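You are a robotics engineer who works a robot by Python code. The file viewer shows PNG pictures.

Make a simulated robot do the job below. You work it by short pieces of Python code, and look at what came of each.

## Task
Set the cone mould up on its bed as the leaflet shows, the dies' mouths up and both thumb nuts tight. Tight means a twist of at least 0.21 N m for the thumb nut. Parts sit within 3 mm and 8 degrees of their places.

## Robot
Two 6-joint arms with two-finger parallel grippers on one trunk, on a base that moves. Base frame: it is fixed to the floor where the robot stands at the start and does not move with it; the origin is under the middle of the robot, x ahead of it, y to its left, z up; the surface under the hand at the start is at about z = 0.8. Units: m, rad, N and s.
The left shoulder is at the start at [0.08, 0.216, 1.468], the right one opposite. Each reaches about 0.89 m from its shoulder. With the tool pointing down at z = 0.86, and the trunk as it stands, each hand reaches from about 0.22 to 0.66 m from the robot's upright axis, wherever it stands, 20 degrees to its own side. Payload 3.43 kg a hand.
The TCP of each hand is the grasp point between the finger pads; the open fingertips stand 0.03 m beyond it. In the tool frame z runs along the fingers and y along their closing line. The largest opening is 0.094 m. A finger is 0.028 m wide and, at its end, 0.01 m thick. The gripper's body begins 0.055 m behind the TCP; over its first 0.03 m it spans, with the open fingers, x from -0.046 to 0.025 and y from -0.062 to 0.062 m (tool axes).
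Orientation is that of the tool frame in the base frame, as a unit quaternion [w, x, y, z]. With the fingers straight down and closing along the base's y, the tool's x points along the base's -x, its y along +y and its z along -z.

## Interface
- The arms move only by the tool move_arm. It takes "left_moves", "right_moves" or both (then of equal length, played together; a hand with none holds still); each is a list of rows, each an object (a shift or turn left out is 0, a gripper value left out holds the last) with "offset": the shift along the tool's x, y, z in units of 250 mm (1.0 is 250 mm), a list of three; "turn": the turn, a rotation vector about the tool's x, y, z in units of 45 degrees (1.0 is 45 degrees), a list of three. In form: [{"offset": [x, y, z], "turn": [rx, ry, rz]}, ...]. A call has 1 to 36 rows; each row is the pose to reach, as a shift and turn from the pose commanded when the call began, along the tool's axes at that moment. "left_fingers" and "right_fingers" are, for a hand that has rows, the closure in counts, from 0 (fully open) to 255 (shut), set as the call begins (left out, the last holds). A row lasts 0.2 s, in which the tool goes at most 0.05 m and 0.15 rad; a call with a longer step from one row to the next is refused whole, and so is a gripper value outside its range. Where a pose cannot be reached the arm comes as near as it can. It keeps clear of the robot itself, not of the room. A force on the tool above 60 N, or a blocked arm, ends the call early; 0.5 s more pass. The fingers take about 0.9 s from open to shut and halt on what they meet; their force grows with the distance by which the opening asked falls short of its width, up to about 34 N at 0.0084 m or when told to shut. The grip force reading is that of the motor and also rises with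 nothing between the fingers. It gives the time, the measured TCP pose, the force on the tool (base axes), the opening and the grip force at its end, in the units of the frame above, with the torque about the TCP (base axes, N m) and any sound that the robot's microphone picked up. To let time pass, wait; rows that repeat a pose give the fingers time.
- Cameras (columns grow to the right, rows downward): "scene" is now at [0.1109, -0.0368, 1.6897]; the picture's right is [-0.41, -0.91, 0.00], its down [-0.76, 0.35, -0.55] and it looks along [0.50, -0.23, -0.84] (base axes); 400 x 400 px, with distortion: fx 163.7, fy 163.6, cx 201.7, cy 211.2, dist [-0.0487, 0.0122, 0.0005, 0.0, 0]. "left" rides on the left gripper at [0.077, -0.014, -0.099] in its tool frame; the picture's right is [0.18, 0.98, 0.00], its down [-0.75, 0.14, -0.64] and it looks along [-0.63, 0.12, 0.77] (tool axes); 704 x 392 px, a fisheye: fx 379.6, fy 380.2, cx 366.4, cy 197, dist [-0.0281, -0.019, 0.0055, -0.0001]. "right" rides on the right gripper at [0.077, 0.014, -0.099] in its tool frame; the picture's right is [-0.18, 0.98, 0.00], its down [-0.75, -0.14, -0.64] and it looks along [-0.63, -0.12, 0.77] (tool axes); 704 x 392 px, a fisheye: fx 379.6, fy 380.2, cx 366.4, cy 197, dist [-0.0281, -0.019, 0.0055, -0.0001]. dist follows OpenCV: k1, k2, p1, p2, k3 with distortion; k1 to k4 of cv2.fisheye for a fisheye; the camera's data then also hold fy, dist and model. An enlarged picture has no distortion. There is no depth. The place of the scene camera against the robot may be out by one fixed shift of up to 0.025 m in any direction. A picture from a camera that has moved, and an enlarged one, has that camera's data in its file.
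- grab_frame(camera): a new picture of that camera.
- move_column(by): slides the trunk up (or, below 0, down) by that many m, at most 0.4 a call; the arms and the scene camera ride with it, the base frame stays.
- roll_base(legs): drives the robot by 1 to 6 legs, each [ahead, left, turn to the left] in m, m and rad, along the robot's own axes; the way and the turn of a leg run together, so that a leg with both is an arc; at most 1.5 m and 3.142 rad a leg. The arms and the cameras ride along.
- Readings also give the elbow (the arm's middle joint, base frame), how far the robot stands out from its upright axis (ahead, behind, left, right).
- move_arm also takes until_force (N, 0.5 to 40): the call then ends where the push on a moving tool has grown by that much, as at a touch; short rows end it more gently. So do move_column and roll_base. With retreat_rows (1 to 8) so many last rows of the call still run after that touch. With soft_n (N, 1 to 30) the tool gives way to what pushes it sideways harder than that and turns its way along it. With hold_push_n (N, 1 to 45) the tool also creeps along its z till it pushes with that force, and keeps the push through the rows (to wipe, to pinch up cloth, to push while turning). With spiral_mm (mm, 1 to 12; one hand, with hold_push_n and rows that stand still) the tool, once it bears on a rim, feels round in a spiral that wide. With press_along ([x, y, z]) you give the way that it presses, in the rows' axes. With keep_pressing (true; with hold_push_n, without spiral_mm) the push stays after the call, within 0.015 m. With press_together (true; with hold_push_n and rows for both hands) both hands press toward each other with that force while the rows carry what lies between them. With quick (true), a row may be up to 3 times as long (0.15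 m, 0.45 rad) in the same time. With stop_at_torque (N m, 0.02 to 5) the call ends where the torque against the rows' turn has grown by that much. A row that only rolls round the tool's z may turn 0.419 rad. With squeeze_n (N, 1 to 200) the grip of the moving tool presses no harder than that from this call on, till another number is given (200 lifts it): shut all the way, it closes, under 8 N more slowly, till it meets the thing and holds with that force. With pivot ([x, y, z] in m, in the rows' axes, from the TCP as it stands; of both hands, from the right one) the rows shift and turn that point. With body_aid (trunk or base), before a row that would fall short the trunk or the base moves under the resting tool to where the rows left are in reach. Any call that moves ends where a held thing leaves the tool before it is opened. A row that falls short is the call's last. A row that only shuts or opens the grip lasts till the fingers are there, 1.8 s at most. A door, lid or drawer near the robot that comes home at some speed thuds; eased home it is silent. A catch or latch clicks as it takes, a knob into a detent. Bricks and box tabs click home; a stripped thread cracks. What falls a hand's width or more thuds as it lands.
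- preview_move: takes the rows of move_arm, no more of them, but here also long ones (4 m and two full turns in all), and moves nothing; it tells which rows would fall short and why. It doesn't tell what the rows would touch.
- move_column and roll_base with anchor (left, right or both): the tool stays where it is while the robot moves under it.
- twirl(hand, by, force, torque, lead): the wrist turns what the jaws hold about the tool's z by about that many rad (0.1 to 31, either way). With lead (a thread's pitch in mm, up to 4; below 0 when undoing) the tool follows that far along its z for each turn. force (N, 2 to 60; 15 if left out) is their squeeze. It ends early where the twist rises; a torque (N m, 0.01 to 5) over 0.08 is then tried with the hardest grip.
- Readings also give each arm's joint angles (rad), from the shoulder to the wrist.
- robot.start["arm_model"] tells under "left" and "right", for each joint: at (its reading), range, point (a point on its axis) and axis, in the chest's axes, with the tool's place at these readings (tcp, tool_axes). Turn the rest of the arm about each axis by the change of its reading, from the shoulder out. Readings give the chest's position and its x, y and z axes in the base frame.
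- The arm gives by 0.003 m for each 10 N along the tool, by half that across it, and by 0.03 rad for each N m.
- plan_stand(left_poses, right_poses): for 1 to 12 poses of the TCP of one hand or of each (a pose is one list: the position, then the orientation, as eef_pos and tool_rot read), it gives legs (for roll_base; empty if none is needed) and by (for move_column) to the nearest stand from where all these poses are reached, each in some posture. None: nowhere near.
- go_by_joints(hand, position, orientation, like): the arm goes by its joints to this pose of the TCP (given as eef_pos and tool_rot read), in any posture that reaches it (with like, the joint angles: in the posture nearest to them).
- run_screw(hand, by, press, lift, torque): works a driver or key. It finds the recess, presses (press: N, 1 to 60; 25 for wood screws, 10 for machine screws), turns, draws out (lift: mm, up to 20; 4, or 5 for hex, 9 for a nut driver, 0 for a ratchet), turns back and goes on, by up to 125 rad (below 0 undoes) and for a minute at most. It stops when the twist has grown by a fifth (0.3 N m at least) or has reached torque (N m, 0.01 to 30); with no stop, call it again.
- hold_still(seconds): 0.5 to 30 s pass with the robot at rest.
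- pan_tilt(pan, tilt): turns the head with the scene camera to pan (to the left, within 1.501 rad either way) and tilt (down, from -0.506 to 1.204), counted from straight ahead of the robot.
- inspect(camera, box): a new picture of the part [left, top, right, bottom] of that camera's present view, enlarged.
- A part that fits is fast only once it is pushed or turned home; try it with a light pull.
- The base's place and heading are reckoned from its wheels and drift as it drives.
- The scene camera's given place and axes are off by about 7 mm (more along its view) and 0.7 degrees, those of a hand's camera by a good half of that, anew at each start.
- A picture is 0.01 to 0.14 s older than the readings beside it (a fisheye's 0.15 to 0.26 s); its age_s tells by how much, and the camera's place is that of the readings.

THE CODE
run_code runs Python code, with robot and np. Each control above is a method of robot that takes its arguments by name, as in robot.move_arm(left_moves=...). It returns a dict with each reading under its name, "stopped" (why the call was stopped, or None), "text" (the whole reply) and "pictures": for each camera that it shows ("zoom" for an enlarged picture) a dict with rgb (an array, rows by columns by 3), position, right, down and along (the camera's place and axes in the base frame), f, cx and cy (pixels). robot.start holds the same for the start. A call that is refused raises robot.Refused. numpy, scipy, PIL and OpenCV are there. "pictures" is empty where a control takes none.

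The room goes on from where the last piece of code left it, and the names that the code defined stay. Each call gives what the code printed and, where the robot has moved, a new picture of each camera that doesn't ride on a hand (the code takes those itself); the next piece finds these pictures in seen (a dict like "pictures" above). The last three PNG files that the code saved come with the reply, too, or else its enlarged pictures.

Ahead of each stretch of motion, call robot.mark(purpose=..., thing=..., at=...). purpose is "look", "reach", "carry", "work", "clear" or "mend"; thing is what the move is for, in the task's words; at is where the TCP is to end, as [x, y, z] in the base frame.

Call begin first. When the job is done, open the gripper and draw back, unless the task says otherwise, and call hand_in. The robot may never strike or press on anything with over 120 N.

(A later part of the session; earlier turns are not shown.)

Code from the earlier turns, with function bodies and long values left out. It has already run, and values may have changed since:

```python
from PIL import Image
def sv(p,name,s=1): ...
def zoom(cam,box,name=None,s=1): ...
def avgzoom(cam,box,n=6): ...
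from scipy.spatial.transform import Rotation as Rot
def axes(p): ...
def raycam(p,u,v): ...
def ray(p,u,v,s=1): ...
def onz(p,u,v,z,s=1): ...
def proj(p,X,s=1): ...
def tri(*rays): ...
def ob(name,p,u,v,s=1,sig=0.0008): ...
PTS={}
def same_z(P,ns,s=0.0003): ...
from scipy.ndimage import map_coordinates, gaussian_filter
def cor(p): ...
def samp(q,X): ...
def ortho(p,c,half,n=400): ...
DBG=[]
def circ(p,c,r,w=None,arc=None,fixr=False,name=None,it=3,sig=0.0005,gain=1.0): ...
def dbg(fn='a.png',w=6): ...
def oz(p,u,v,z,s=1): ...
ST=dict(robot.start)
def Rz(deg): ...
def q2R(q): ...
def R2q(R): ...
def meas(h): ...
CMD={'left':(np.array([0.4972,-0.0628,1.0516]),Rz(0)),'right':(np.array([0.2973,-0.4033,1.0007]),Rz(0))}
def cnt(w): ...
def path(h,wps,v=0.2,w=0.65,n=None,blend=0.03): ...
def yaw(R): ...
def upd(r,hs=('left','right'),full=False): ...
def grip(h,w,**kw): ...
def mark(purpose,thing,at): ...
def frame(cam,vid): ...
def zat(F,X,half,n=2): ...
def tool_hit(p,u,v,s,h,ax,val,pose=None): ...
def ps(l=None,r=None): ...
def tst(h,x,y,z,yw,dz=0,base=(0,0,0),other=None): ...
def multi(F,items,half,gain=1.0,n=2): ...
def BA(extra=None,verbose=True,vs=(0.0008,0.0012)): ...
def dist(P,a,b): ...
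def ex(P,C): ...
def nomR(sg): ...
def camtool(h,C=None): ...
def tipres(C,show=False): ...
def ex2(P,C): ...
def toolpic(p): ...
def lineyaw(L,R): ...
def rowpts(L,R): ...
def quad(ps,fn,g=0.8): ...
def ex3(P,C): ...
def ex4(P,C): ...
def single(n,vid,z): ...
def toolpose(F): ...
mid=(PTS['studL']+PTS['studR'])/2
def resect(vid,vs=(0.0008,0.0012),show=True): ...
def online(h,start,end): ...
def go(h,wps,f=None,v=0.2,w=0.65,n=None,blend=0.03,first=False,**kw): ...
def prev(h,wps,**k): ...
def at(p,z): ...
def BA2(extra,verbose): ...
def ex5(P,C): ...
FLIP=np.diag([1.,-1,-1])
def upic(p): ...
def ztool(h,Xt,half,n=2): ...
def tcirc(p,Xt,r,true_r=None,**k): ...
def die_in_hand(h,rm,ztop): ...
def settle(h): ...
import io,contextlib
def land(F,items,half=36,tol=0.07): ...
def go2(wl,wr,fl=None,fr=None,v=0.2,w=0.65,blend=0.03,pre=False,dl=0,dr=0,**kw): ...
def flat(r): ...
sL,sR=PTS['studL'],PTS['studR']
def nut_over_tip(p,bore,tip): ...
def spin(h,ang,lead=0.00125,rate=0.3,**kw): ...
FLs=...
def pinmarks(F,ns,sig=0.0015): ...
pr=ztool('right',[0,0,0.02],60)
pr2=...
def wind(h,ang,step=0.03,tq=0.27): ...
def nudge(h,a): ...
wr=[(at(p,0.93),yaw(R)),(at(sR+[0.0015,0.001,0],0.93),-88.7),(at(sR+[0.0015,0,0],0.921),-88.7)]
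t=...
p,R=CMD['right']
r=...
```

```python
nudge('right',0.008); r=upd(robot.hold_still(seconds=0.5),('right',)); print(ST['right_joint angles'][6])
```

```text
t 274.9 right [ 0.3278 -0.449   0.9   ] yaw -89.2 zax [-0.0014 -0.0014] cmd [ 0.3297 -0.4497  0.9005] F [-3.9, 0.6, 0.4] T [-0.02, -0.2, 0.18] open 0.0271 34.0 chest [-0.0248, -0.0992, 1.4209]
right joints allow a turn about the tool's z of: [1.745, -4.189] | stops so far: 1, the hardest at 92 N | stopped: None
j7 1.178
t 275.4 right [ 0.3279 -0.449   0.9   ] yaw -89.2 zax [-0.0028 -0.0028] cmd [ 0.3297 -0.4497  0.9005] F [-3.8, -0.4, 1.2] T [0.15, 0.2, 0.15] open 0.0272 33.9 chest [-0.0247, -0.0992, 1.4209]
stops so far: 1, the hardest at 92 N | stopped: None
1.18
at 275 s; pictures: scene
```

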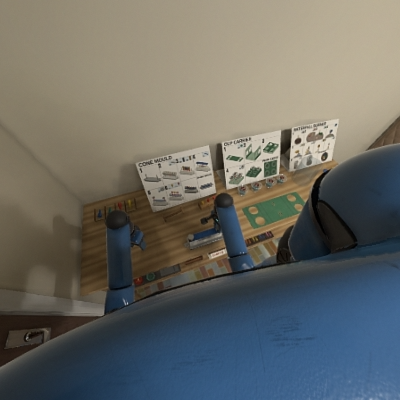

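```python
def flute(p):
    q=upic(p)
    with contextlib.redirect_stdout(io.StringIO()):
        t=tcirc(p,[0,0,0.017],0.00435,w=0.002,it=5,arc=(70,290),fixr=True); t=tcirc(p,t,0.00435,0.00435,w=0.0005,arc=(70,290))
    DBG.clear(); c=FLIP@(t+[0,0,0.015]); a=np.radians(np.linspace(-45,45,360)); rr=np.linspace(0.0135,0.0168,150)
    X=c+np.c_[np.cos(a),np.sin(a),0*a][:,None,:]*rr[None,:,None]; I=gaussian_filter(samp(q,X),(1,2,0)); return I.transpose(1,0,2)[::-1]
g0=ztool('right',[0,0,0.02],60,4)
r=wind('right',0.3,step=0.02,tq=0.17)
r=upd(robot.hold_still(seconds=0.5),('right',)); print(ST['right_joint angles'][6])
g1=ztool('right',[0,0,0.02],60,4); quad([pr,g0,g1],'c.png',0.6)
Image.fromarray(np.clip(255*(np.clip(np.vstack([flute(x) for x in (pr,g0,g1)]),0,255)/255)**0.5,0,255).astype(np.uint8)).resize((1080,900)).save('b.png')
```

```text
t 276.3 right [ 0.3279 -0.449   0.9   ] yaw -90.5 zax [-0.0057 -0.0028] cmd [ 0.3297 -0.4497  0.9005] F [-1.8, 0.5, 0.5] T [-0.1, -0.25, -0.06] open 0.0272 33.8 chest [-0.0248, -0.0982, 1.4209]
right joints allow a turn about the tool's z of: [1.745, -4.189] | stops so far: 1, the hardest at 92 N | stopped in row 3 (right hand): the torque grew by the amount asked; the commanded pose is now the measured one | stopped: stopped in row 3 (right hand): the torque grew by the amount asked; the commanded pose is now the measured one
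turned 0.017000000000000126
t 276.8 right [ 0.3279 -0.449   0.9   ] yaw -90.3 zax [-0.0042 -0.0014] cmd [ 0.3279 -0.449   0.9   ] F [0.4, 0.2, 0.4] T [0.03, 0.28, -0.11] open 0.0272 33.7 chest [-0.0249, -0.0983, 1.4209]
stops so far: 1, the hardest at 92 N | stopped: None
1.196
at 277 s; pictures: scene, c.png, b.png
```

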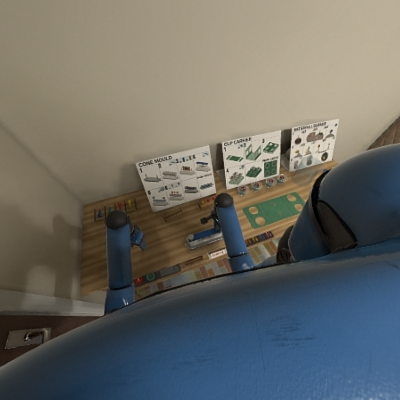

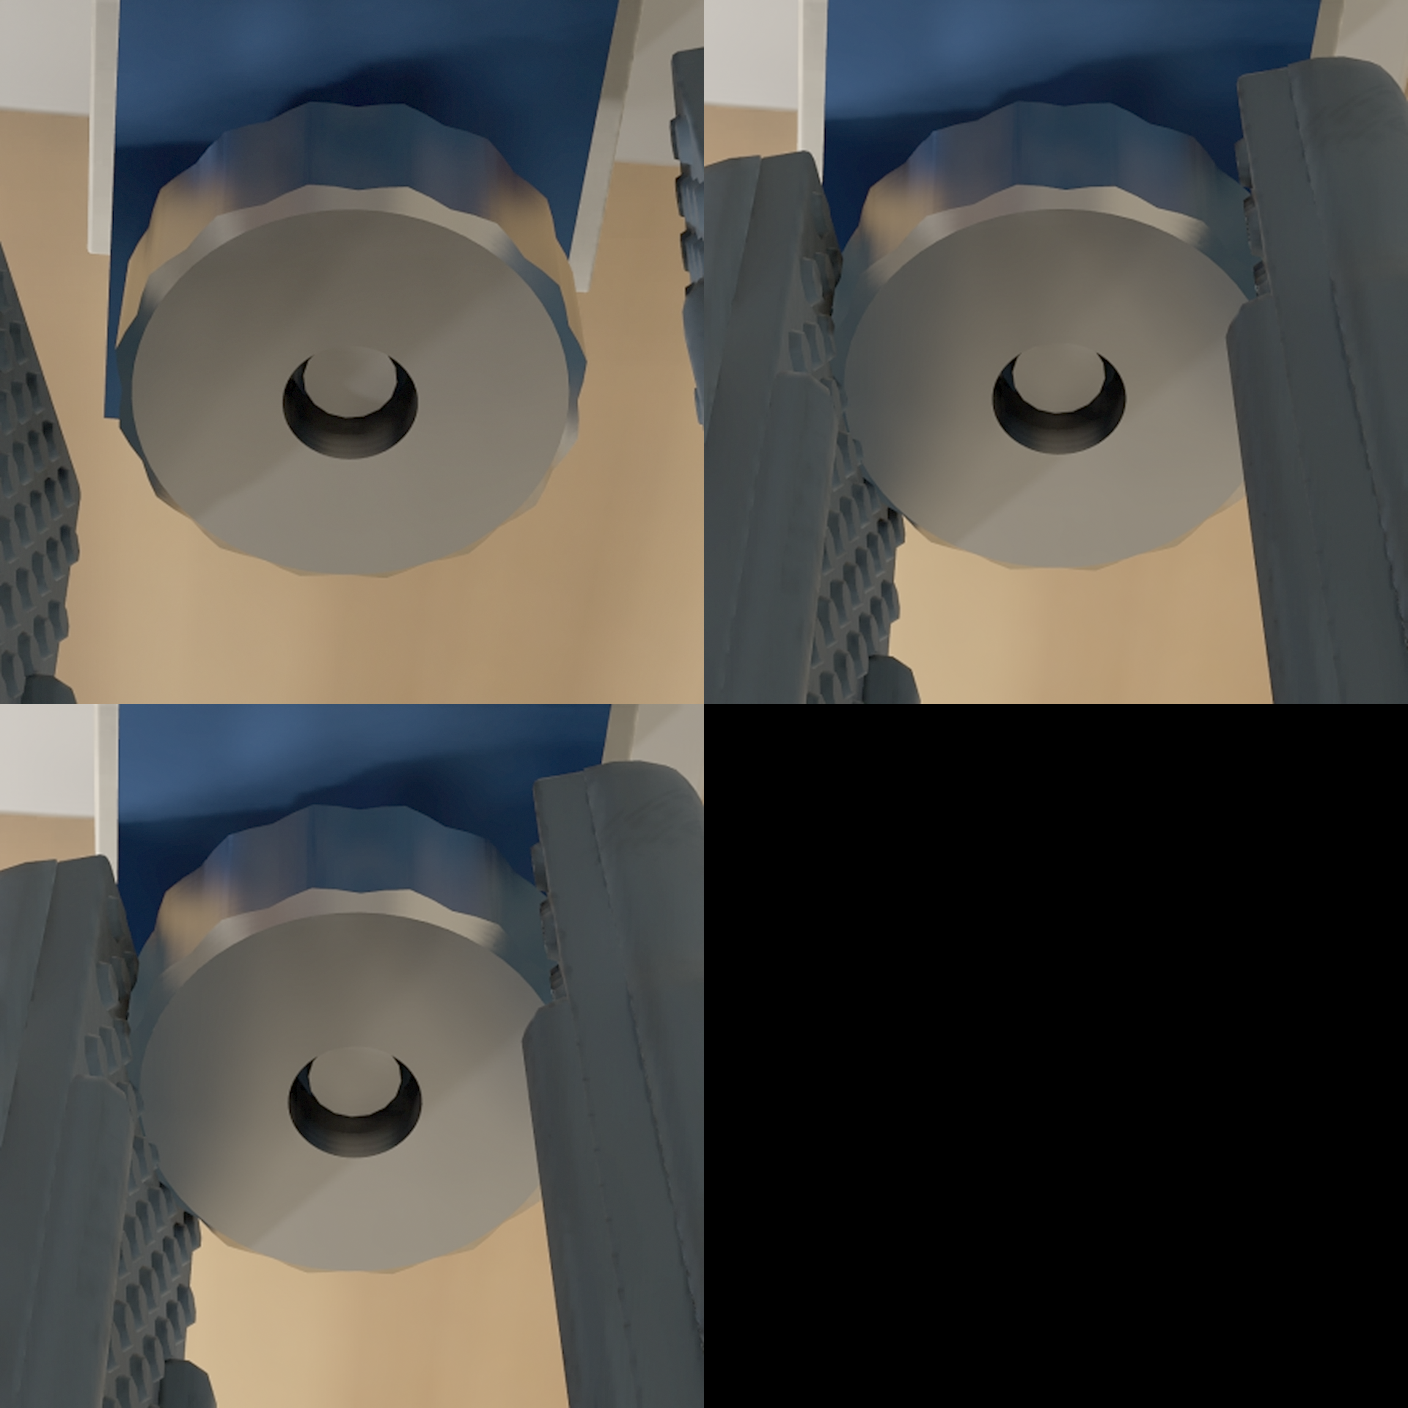

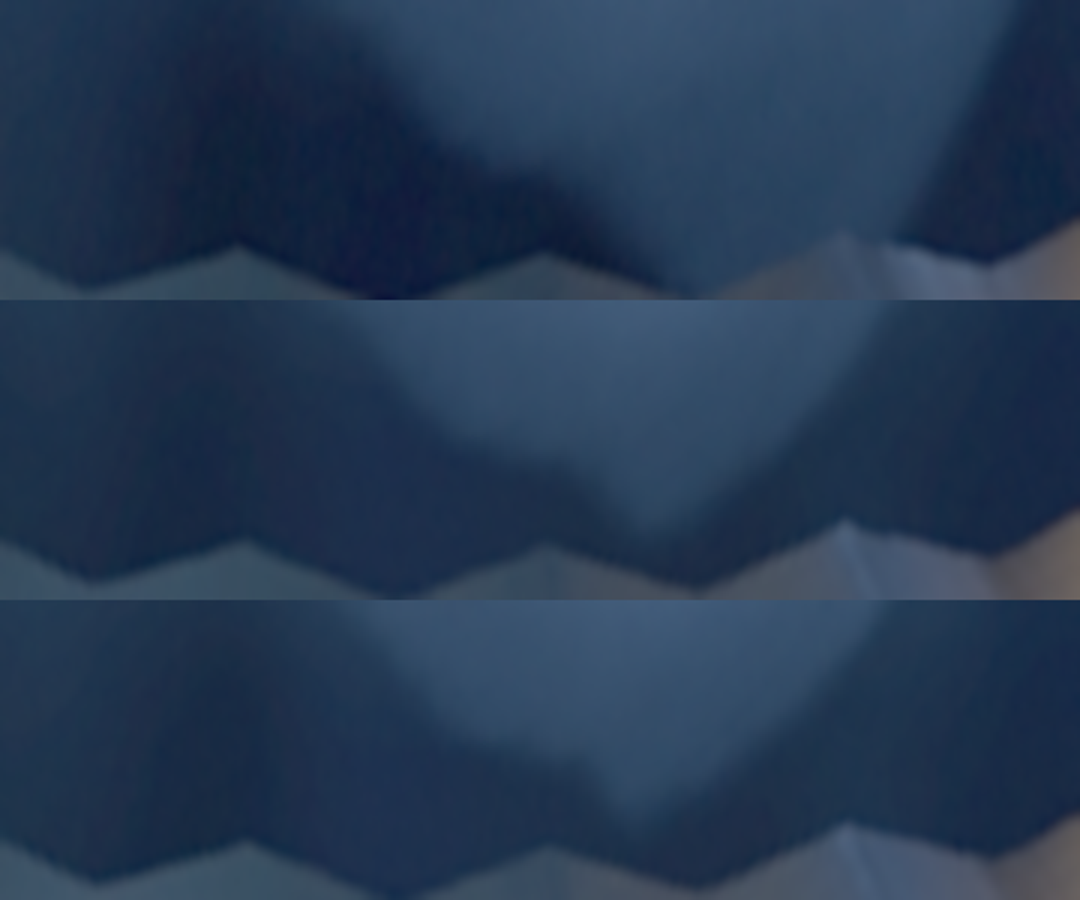

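```python
r=wind('right',0.1,step=0.01,tq=0.62)
r=upd(robot.hold_still(seconds=0.5),('right',)); print(ST['right_joint angles'][6])
g2=ztool('right',[0,0,0.02],60,4)
Image.fromarray(np.clip(255*(np.clip(np.vstack([flute(x) for x in (g1,g2)]),0,255)/255)**0.5,0,255).astype(np.uint8)).resize((1080,600)).save('b.png')
```

```text
t 280.6 right [ 0.3278 -0.4491  0.9   ] yaw -94.9 zax [-0.0043 -0.0012] cmd [ 0.3279 -0.449   0.9   ] F [-0.5, -0.1, -0.1] T [-0.08, -0.26, 0.32] open 0.027 34.1 chest [-0.0249, -0.0984, 1.4209]
right joints allow a turn about the tool's z of: [1.571, -4.189] | stops so far: 1, the hardest at 92 N | stopped: None
turned 0.08000000000000007
t 281.1 right [ 0.3278 -0.4491  0.9   ] yaw -95.1 zax [-0.0028  0.0001] cmd [ 0.3278 -0.4491  0.9   ] F [0.0, 0.4, 0.3] T [-0.08, -0.12, 0.21] open 0.027 33.7 chest [-0.0249, -0.0984, 1.4209]
stops so far: 1, the hardest at 92 N | stopped: None
1.281
at 281 s; pictures: scene, b.png
```

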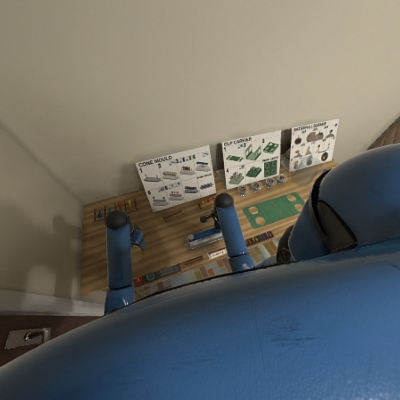

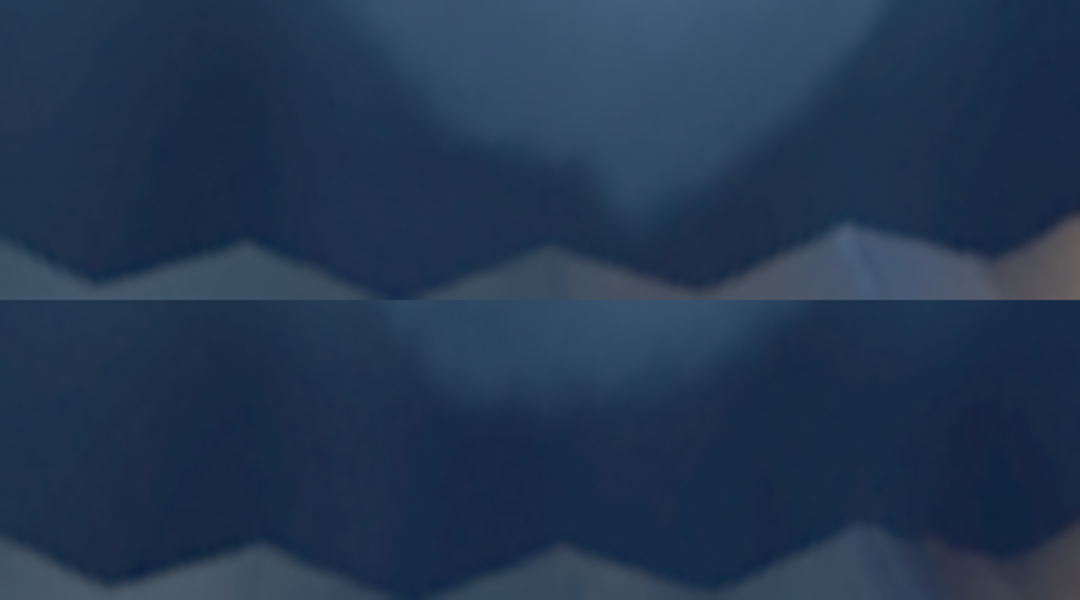

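```python
r=wind('right',0.08,step=0.01,tq=0.36)
r=upd(robot.hold_still(seconds=0.5),('right',)); print(ST['right_joint angles'][6])
g3=ztool('right',[0,0,0.02],60,4)
Image.fromarray(np.clip(255*(np.clip(np.vstack([flute(x) for x in (g2,g3)]),0,255)/255)**0.5,0,255).astype(np.uint8)).resize((1080,600)).save('b.png')
```

```text
t 282.9 right [ 0.3278 -0.4491  0.8999] yaw -99.7 zax [-0.0013  0.0015] cmd [ 0.3278 -0.4491  0.9   ] F [-0.5, -0.1, 1.8] T [-0.15, -0.27, 0.31] open 0.027 33.6 chest [-0.0249, -0.0984, 1.4209]
right joints allow a turn about the tool's z of: [1.571, -4.363] | stops so far: 1, the hardest at 92 N | stopped: None
turned 0.07700000000000018
t 283.4 right [ 0.3278 -0.4491  0.8999] yaw -99.8 zax [-0.0013  0.0015] cmd [ 0.3278 -0.4491  0.8999] F [-0.8, 0.0, -0.7] T [-0.15, -0.31, 0.21] open 0.027 34.3 chest [-0.0248, -0.0984, 1.4209]
stops so far: 1, the hardest at 92 N | stopped: None
1.361
at 283 s; pictures: scene, b.png
```

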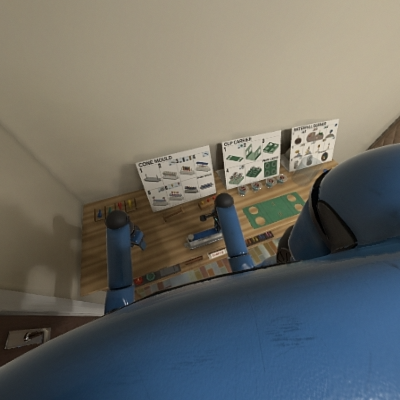

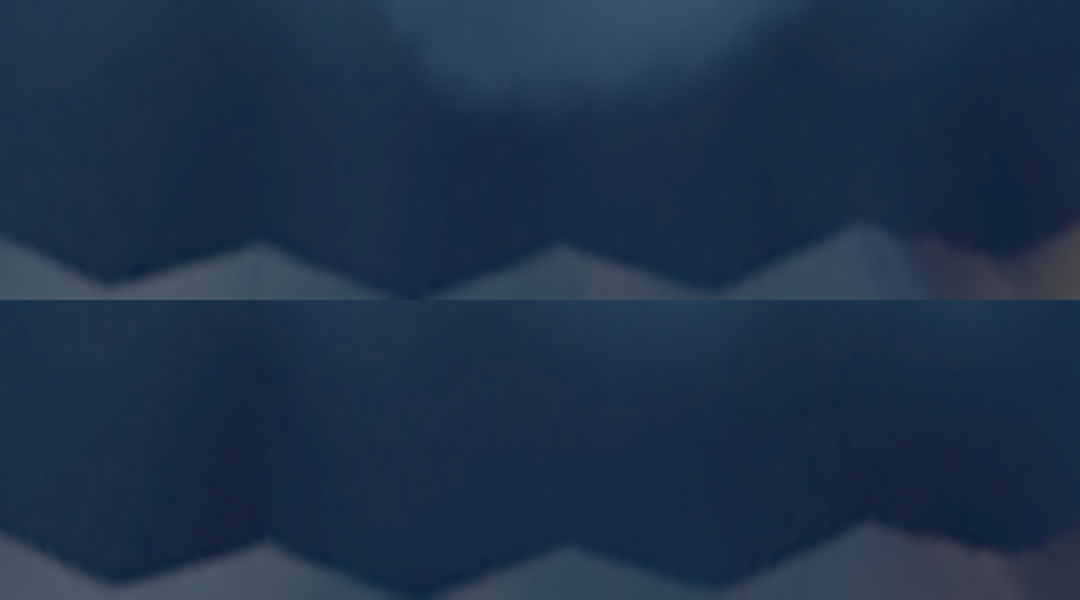

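```python
r=wind('right',0.2,step=0.02,tq=0.36)
r=upd(robot.hold_still(seconds=0.5),('right',)); print(ST['right_joint angles'][6])
g4=ztool('right',[0,0,0.02],60,4)
Image.fromarray(np.clip(255*(np.clip(np.vstack([flute(x) for x in (g3,g4)]),0,255)/255)**0.5,0,255).astype(np.uint8)).resize((1080,600)).save('b.png')
```

```text
t 286.0 right [ 0.3278 -0.4492  0.8998] yaw -111.0 zax [-0.0056  0.001 ] cmd [ 0.3278 -0.4491  0.8999] F [-1.0, -2.1, -1.1] T [-0.25, -0.13, 0.37] open 0.027 33.8 chest [-0.0245, -0.0992, 1.4212]
right joints allow a turn about the tool's z of: [1.396, -4.538] | stops so far: 1, the hardest at 92 N | stopped: None
turned 0.19900000000000007
t 286.5 right [ 0.3278 -0.4491  0.8999] yaw -111.3 zax [-0.0067  0.0027] cmd [ 0.3278 -0.4492  0.8998] F [-1.0, -2.2, 0.7] T [0.06, 0.22, 0.27] open 0.027 34.0 chest [-0.0245, -0.099, 1.4212]
stops so far: 1, the hardest at 92 N | stopped: None
1.564
at 286 s; pictures: scene, b.png
```

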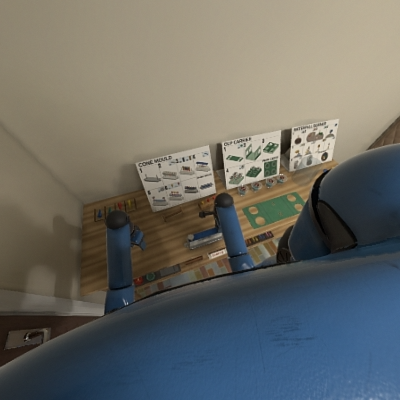

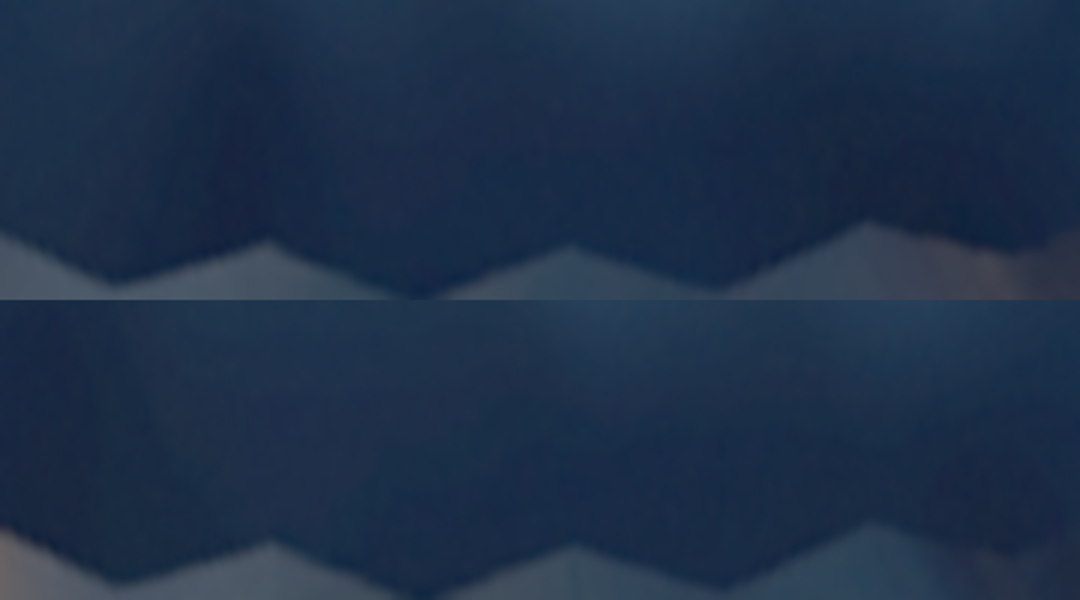

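```python
r=wind('right',0.3,step=0.025,tq=0.36)
r=upd(robot.hold_still(seconds=1.0),('right',)); print(ST['right_joint angles'][6])
g5=ztool('right',[0,0,0.02],60,4); quad([g5,zat(FLs,mid-[0,0,0.02],65)],'c.png')
```

```text
t 287.7 right [ 0.3278 -0.4491  0.8999] yaw -114.5 zax [-0.0066  0.0029] cmd [ 0.3278 -0.4492  0.8998] F [-0.2, 0.3, 0.2] T [-0.26, -0.24, 0.05] open 0.0271 34.0 chest [-0.0244, -0.098, 1.4208]
right joints allow a turn about the tool's z of: [1.396, -4.538] | stops so far: 1, the hardest at 92 N | stopped in row 4 (right hand): the torque grew by the amount asked; the commanded pose is now the measured one | stopped: stopped in row 4 (right hand): the torque grew by the amount asked; the commanded pose is now the measured one
turned 0.05400000000000005
t 288.7 right [ 0.3278 -0.449   0.8998] yaw -114.2 zax [-0.0055  0.0012] cmd [ 0.3278 -0.4491  0.8999] F [0.9, -0.2, 1.5] T [0.22, 0.18, 0.17] open 0.027 34.1 chest [-0.0243, -0.098, 1.4207]
stops so far: 1, the hardest at 92 N | stopped: None
1.614
at 289 s; pictures: scene, c.png
```

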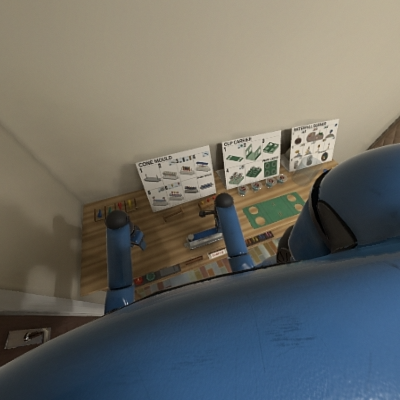

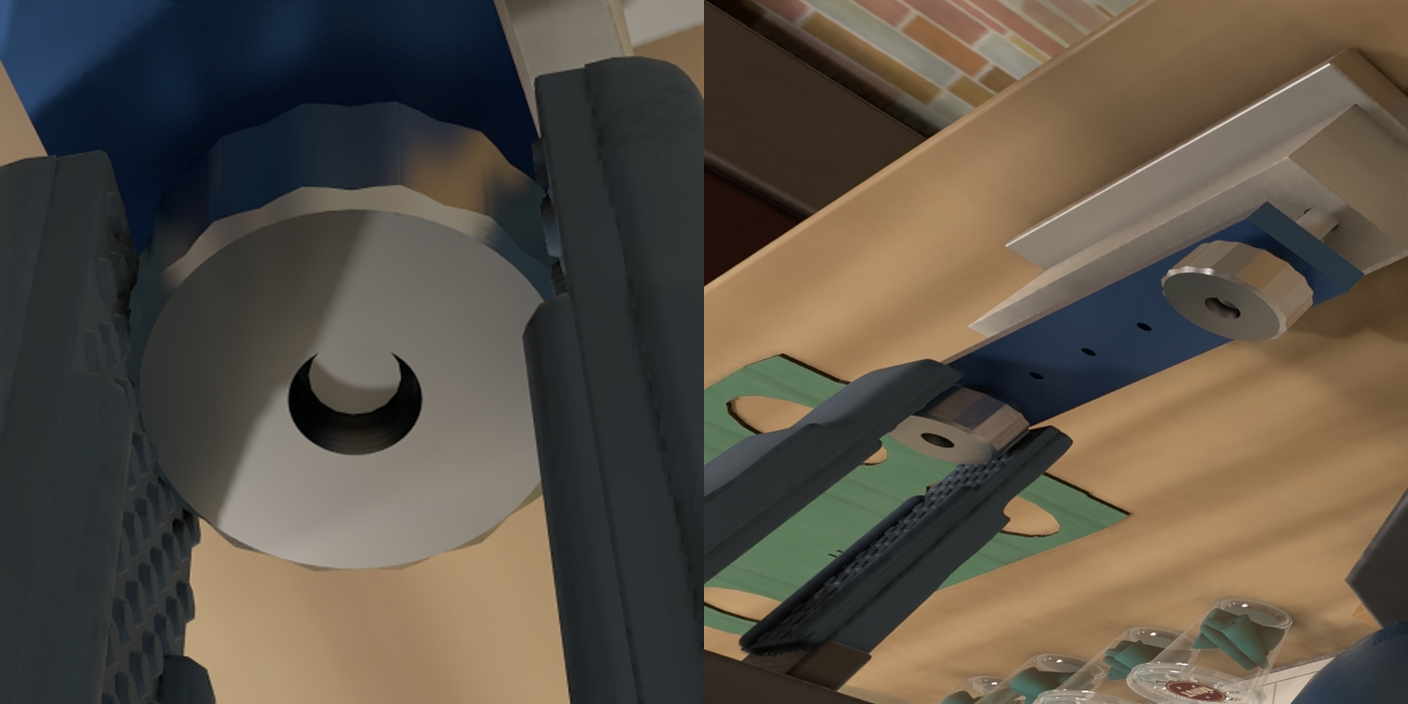

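```python
p,R=CMD['right']
wr=[(at(p,0.93),yaw(R)),(at(sL+[0.0012,-0.001,0],0.93),-108.2),(at(sL+[0.0012,0,0],0.921),-108.2)]
if prev('right',wr,blend=0.012):
    mark('clear','right thumb nut',wr[0][0]); grip('right',0.044)
    mark('reach','left thumb nut',at(sL,0.902)); go('right',wr,blend=0.012,v=0.16)
    F=settle('right')
    pn=ztool('right',[0,0,0.037],55); t=tcirc(pn,[0,0,0.037],0.00435,w=0.002,it=5,arc=(70,290),fixr=True); t=tcirc(pn,t,0.00435,0.00435,w=0.0005,arc=(70,290)); print(t); dbg()
    if abs(t[:2]).max()<0.003 and 0.032<t[2]<0.041:
        p,R=CMD['right']; r=go('right',[(p+R@(t-[0,0,0.0165]),None)],f=0.038,until_force=6)
        if not r['stopped']:
            mark('work','left thumb nut',at(sL,0.902)); grip('right',0)
            g0=ztool('right',[0,0,0.02],60,4)
            r=wind('right',0.3,step=0.02,tq=0.58)
            g1=ztool('right',[0,0,0.02],60,4); quad([g0,g1],'c.png')
            Image.fromarray(np.clip(255*(np.clip(np.vstack([flute(x) for x in (g0,g1)]),0,255)/255)**0.5,0,255).astype(np.uint8)).resize((1080,600)).save('b.png')
```

```text
7 every row is in reach
t 289.5 right [ 0.328  -0.4492  0.9001] yaw -114.6 zax [-0.0022  0.0034] cmd [ 0.3278 -0.4491  0.8999] F [-1.5, -0.4, 1.6] T [-0.02, 0.0, -0.02] open 0.0443 0.0 chest [-0.024, -0.0981, 1.4207]
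right joints allow a turn about the tool's z of: [1.396, -4.538] | stops so far: 1, the hardest at 92 N | stopped: None
t 291.6 right [ 0.3663 -0.303   0.9222] yaw -108.2 zax [ 0.004  -0.0021] cmd [ 0.3659 -0.3025  0.921 ] F [-0.3, -0.1, 0.0] T [-0.01, -0.03, 0.01] open 0.0443 0.1 chest [-0.0242, -0.0984, 1.4207]
right joints allow a turn about the tool's z of: [1.047, -4.887] | stops so far: 1, the hardest at 92 N | stopped: None
_t tool [-0.      0.0014 -0.037 ] dia 8.70 mad 0.017
_t tool [-0.      0.0014 -0.037 ] dia 8.62 mad 0.015
[-0.0008 -0.0015  0.0383]
t 293.4 right [ 0.3648 -0.3032  0.8993] yaw -108.2 zax [ 0.004  -0.0021] cmd [ 0.3642 -0.3028  0.8992] F [0.4, 0.7, 0.8] T [0.0, -0.03, 0.0] open 0.0385 0.2 chest [-0.0241, -0.0981, 1.4207]
right joints allow a turn about the tool's z of: [1.047, -4.887] | stops so far: 1, the hardest at 92 N | stopped: None
t 293.9 right [ 0.3654 -0.3028  0.8996] yaw -108.2 zax [ 0.0012 -0.0016] cmd [ 0.3642 -0.3028  0.8992] F [-0.1, -1.3, -0.6] T [0.03, -0.2, -0.05] open 0.0287 34.3 chest [-0.024, -0.0981, 1.4207]
right joints allow a turn about the tool's z of: [1.047, -4.887] | stops so far: 1, the hardest at 92 N | stopped: None
t 297.2 right [ 0.3652 -0.3026  0.8997] yaw -125.1 zax [-0.0018 -0.0009] cmd [ 0.3642 -0.3028  0.8992] F [-0.3, 0.2, 0.2] T [0.02, 0.01, 0.22] open 0.0272 34.3 chest [-0.0243, -0.0981, 1.4208]
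right joints allow a turn about the tool's z of: [0.698, -5.236] | stops so far: 1, the hardest at 92 N | stopped: None
turned 0.29100000000000015
at 297 s; pictures: scene, a.png, c.png, b.png
```

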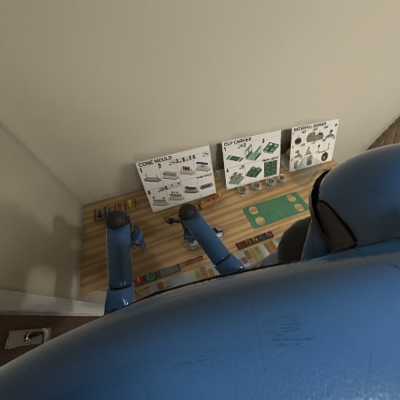

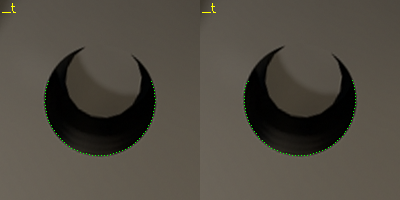

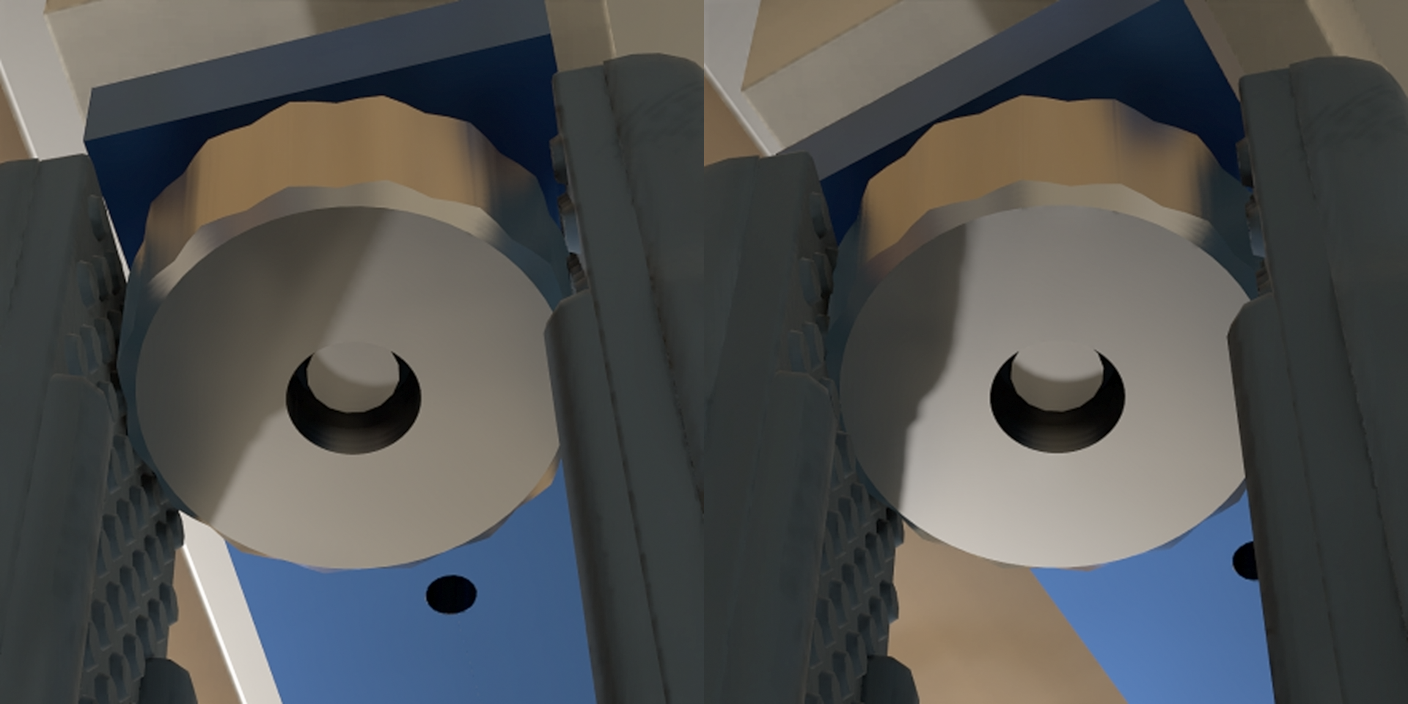

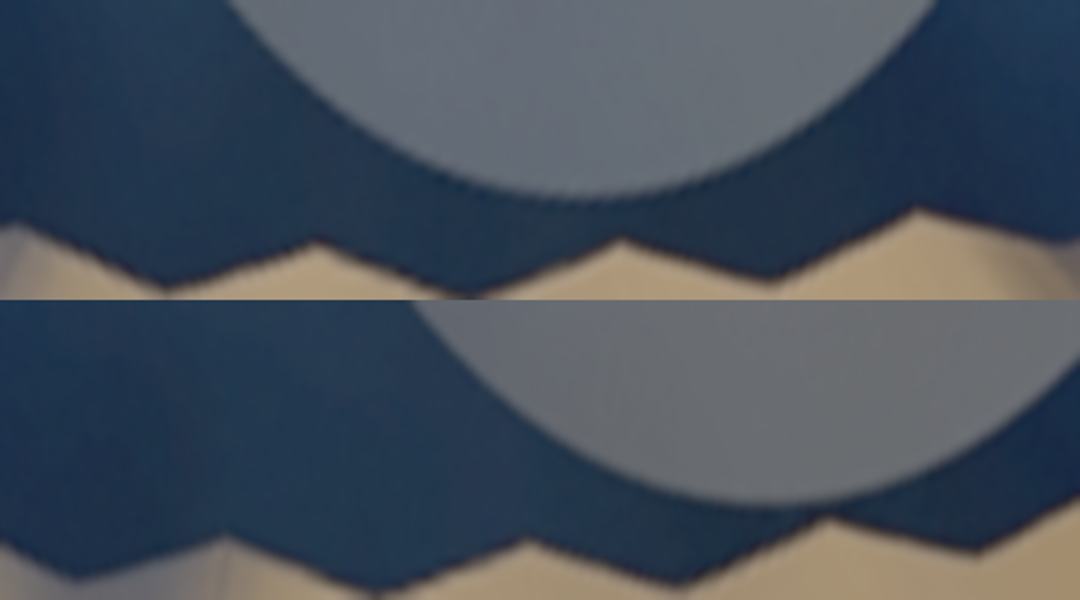

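```python
r=wind('right',0.24,step=0.02,tq=0.4)
g2=ztool('right',[0,0,0.02],60,4); quad([g1,g2],'c.png')
Image.fromarray(np.clip(255*(np.clip(np.vstack([flute(x) for x in (g1,g2)]),0,255)/255)**0.5,0,255).astype(np.uint8)).resize((1080,600)).save('b.png')
```

```text
t 298.5 right [ 0.3652 -0.3026  0.8996] yaw -128.0 zax [-0.0018 -0.0009] cmd [ 0.3652 -0.3026  0.8997] F [-1.2, 0.9, 0.0] T [0.29, 0.15, 0.08] open 0.0271 33.4 chest [-0.0242, -0.0978, 1.4208]
right joints allow a turn about the tool's z of: [0.698, -5.236] | stops so far: 1, the hardest at 92 N | stopped in row 4 (right hand): the torque grew by the amount asked; the commanded pose is now the measured one | stopped: stopped in row 4 (right hand): the torque grew by the amount asked; the commanded pose is now the measured one
turned 0.054999999999999716
at 299 s; pictures: scene, c.png, b.png
```

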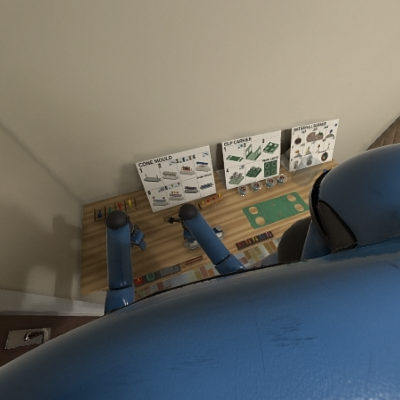

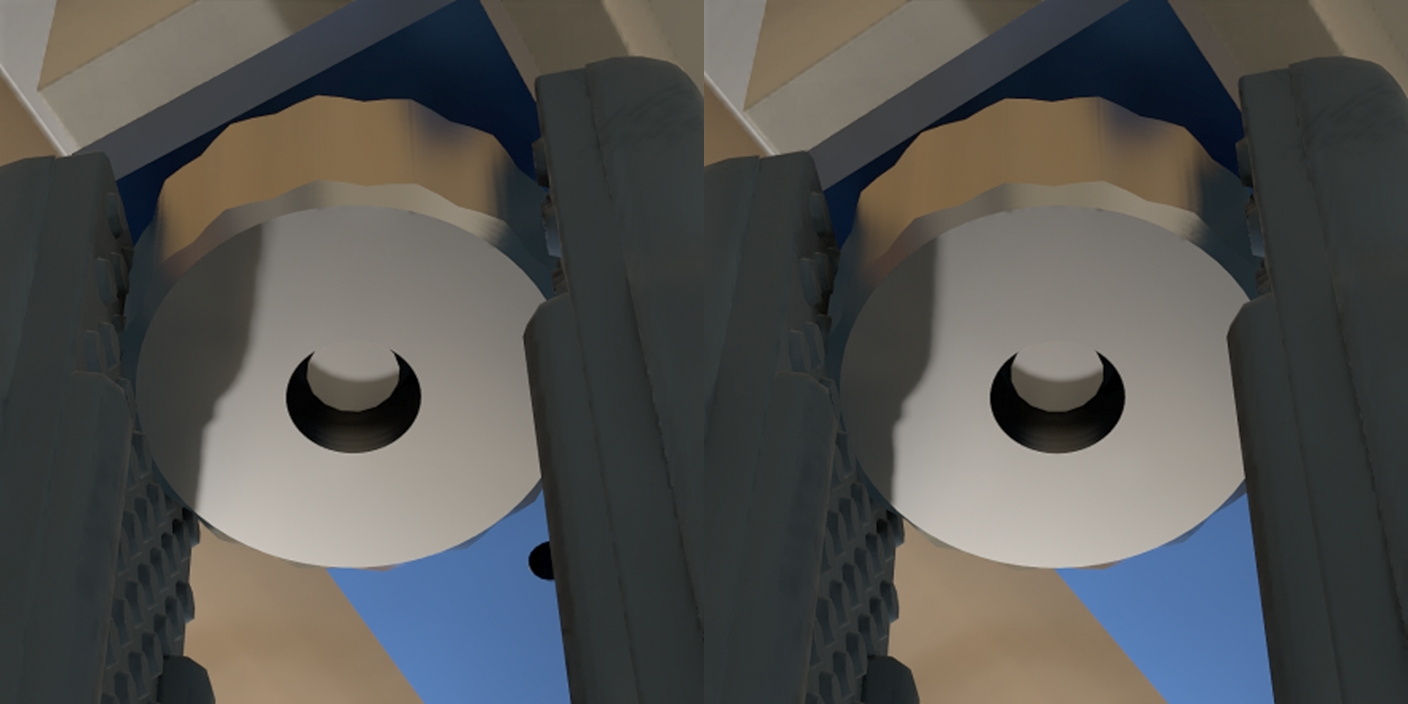

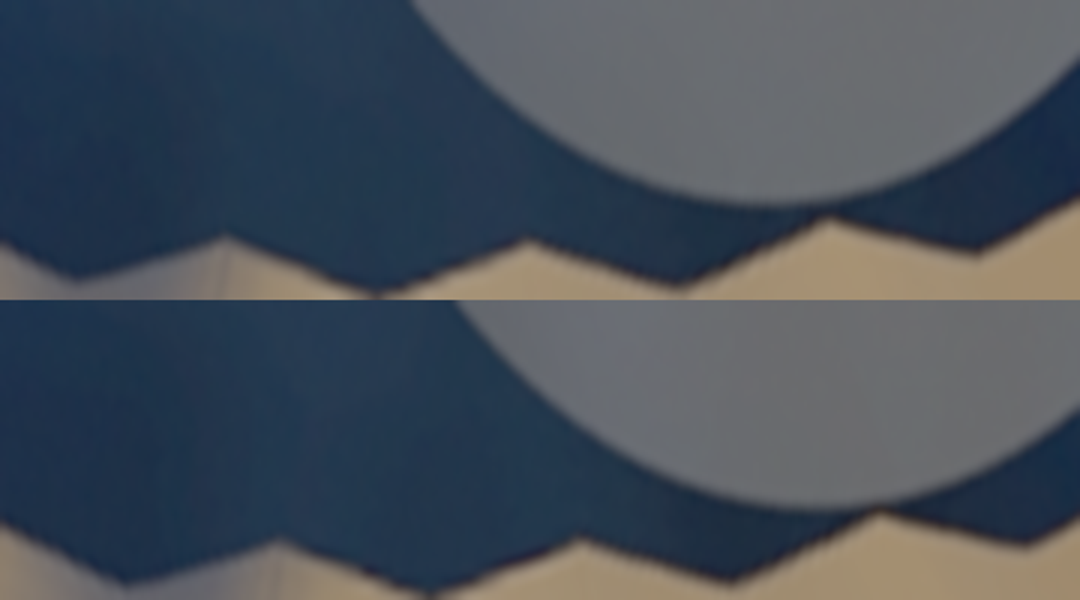

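```python
def height(p,z=0.017):
    with contextlib.redirect_stdout(io.StringIO()):
        t=tcirc(p,[0,0,z],0.00435,w=0.002,it=5,arc=(70,290),fixr=True); t=tcirc(p,t,0.00435,0.00435,w=0.0004,arc=(70,290))
        q=upic(p); a,_=circ(q,FLIP@t,0.00435,w=0.0003,arc=(80,260),fixr=True,name='_'); o=q['position']; g=o+(a-o)*[0.976,0.976,1]
        b,rb=circ(q,g,0.00298,w=0.0003,arc=(80,260),fixr=True,name='_')
    return round(1000*(np.linalg.norm((a-o)[:2])/np.linalg.norm((b-o)[:2])-1)*(o[2]-a[2]),3)
print('right',[height(x) for x in (pr,g3,g4,g5)],'at turns',[0,0.16,0.355,0.40])
print('left',[height(x) for x in (pr2,g0,g1,g2)]); dbg(w=8)
```

```text
right [np.float64(2.905), np.float64(2.894), np.float64(2.851), np.float64(2.86)] at turns [0, 0.16, 0.355, 0.4]
left [np.float64(2.859), np.float64(2.912), np.float64(2.908), np.float64(2.888)]
at 299 s; pictures: a.png
```

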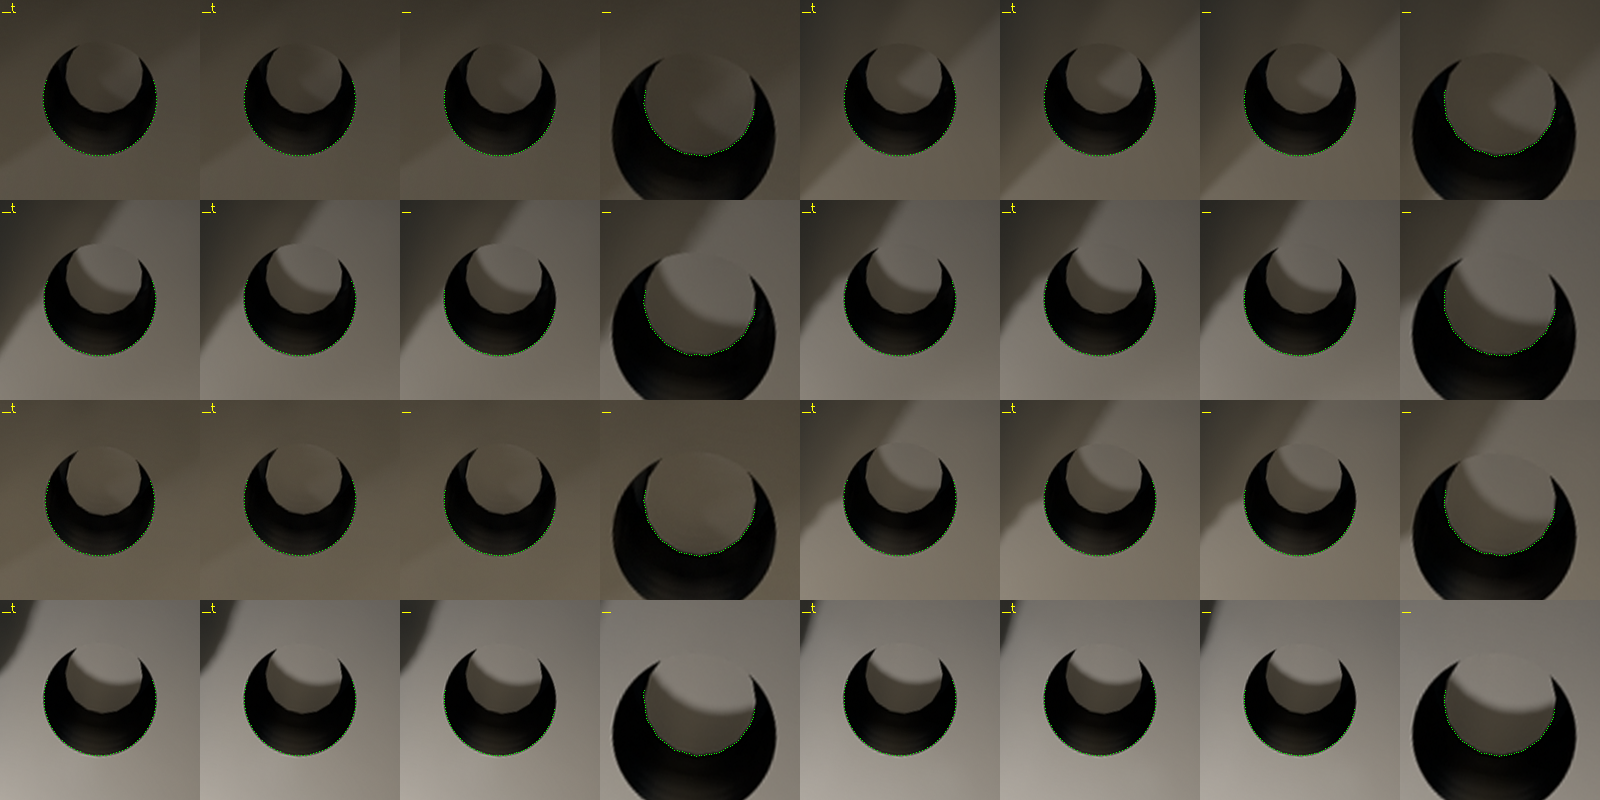

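```python
YP=-97.; YB=-104.35
def to_pin(n,xo,thing,prevthing,wopen):
    p,R=CMD['right']; g=PTS[n]-Rz(YP)[:,0]*xo
    wr=[(at(p,0.942),yaw(R)),(at(g+[-0.015,0.012,0],0.93),YP),(at(g,0.896),YP)]
    assert prev('right',wr,blend=0.018)
    mark('clear',prevthing,wr[0][0]); grip('right',wopen)
    mark('reach',thing,at(g,0.8715)); r=go('right',wr,blend=0.018,v=0.22); assert not r['stopped']
    F=settle('right'); sv(F,'b.png',1.5)
    p=ztool('right',[xo,0,0.045],45)
    t=tcirc(p,[xo,0,meas('right')[0][2]+0.0005-0.8532],0.0066,w=0.0025,it=5,arc=(100,240),fixr=True); print('pin in tool',t)
    return F,t,p
F,t,p_=to_pin('pin2',-0.002,'red pin','left thumb nut',0.042); dbg(); quad([p_],'c.png')
```

```text
11 every row is in reach
t 299.3 right [ 0.3641 -0.3042  0.8994] yaw -128.0 zax [-0.0018 -0.0009] cmd [ 0.3652 -0.3026  0.8996] F [0.3, 0.4, -0.1] T [0.0, 0.02, 0.01] open 0.0422 0.1 chest [-0.0242, -0.0985, 1.4207]
right joints allow a turn about the tool's z of: [0.698, -5.236] | stops so far: 1, the hardest at 92 N | stopped: None
t 301.8 right [ 0.5256 -0.5256  0.8968] yaw -96.8 zax [0. 0.] cmd [ 0.526  -0.5256  0.896 ] F [-0.2, 0.8, 0.9] T [-0.03, 0.03, 0.03] open 0.0422 0.0 chest [-0.0241, -0.0981, 1.4207]
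right joints allow a turn about the tool's z of: [1.571, -4.189] | stops so far: 1, the hardest at 92 N | stopped: None
_t tool [-0.0024 -0.0023 -0.0437] dia 13.20 mad 0.031
pin in tool [-0.0024  0.0023  0.0437]
at 302 s; pictures: scene, b.png, a.png, c.png
```

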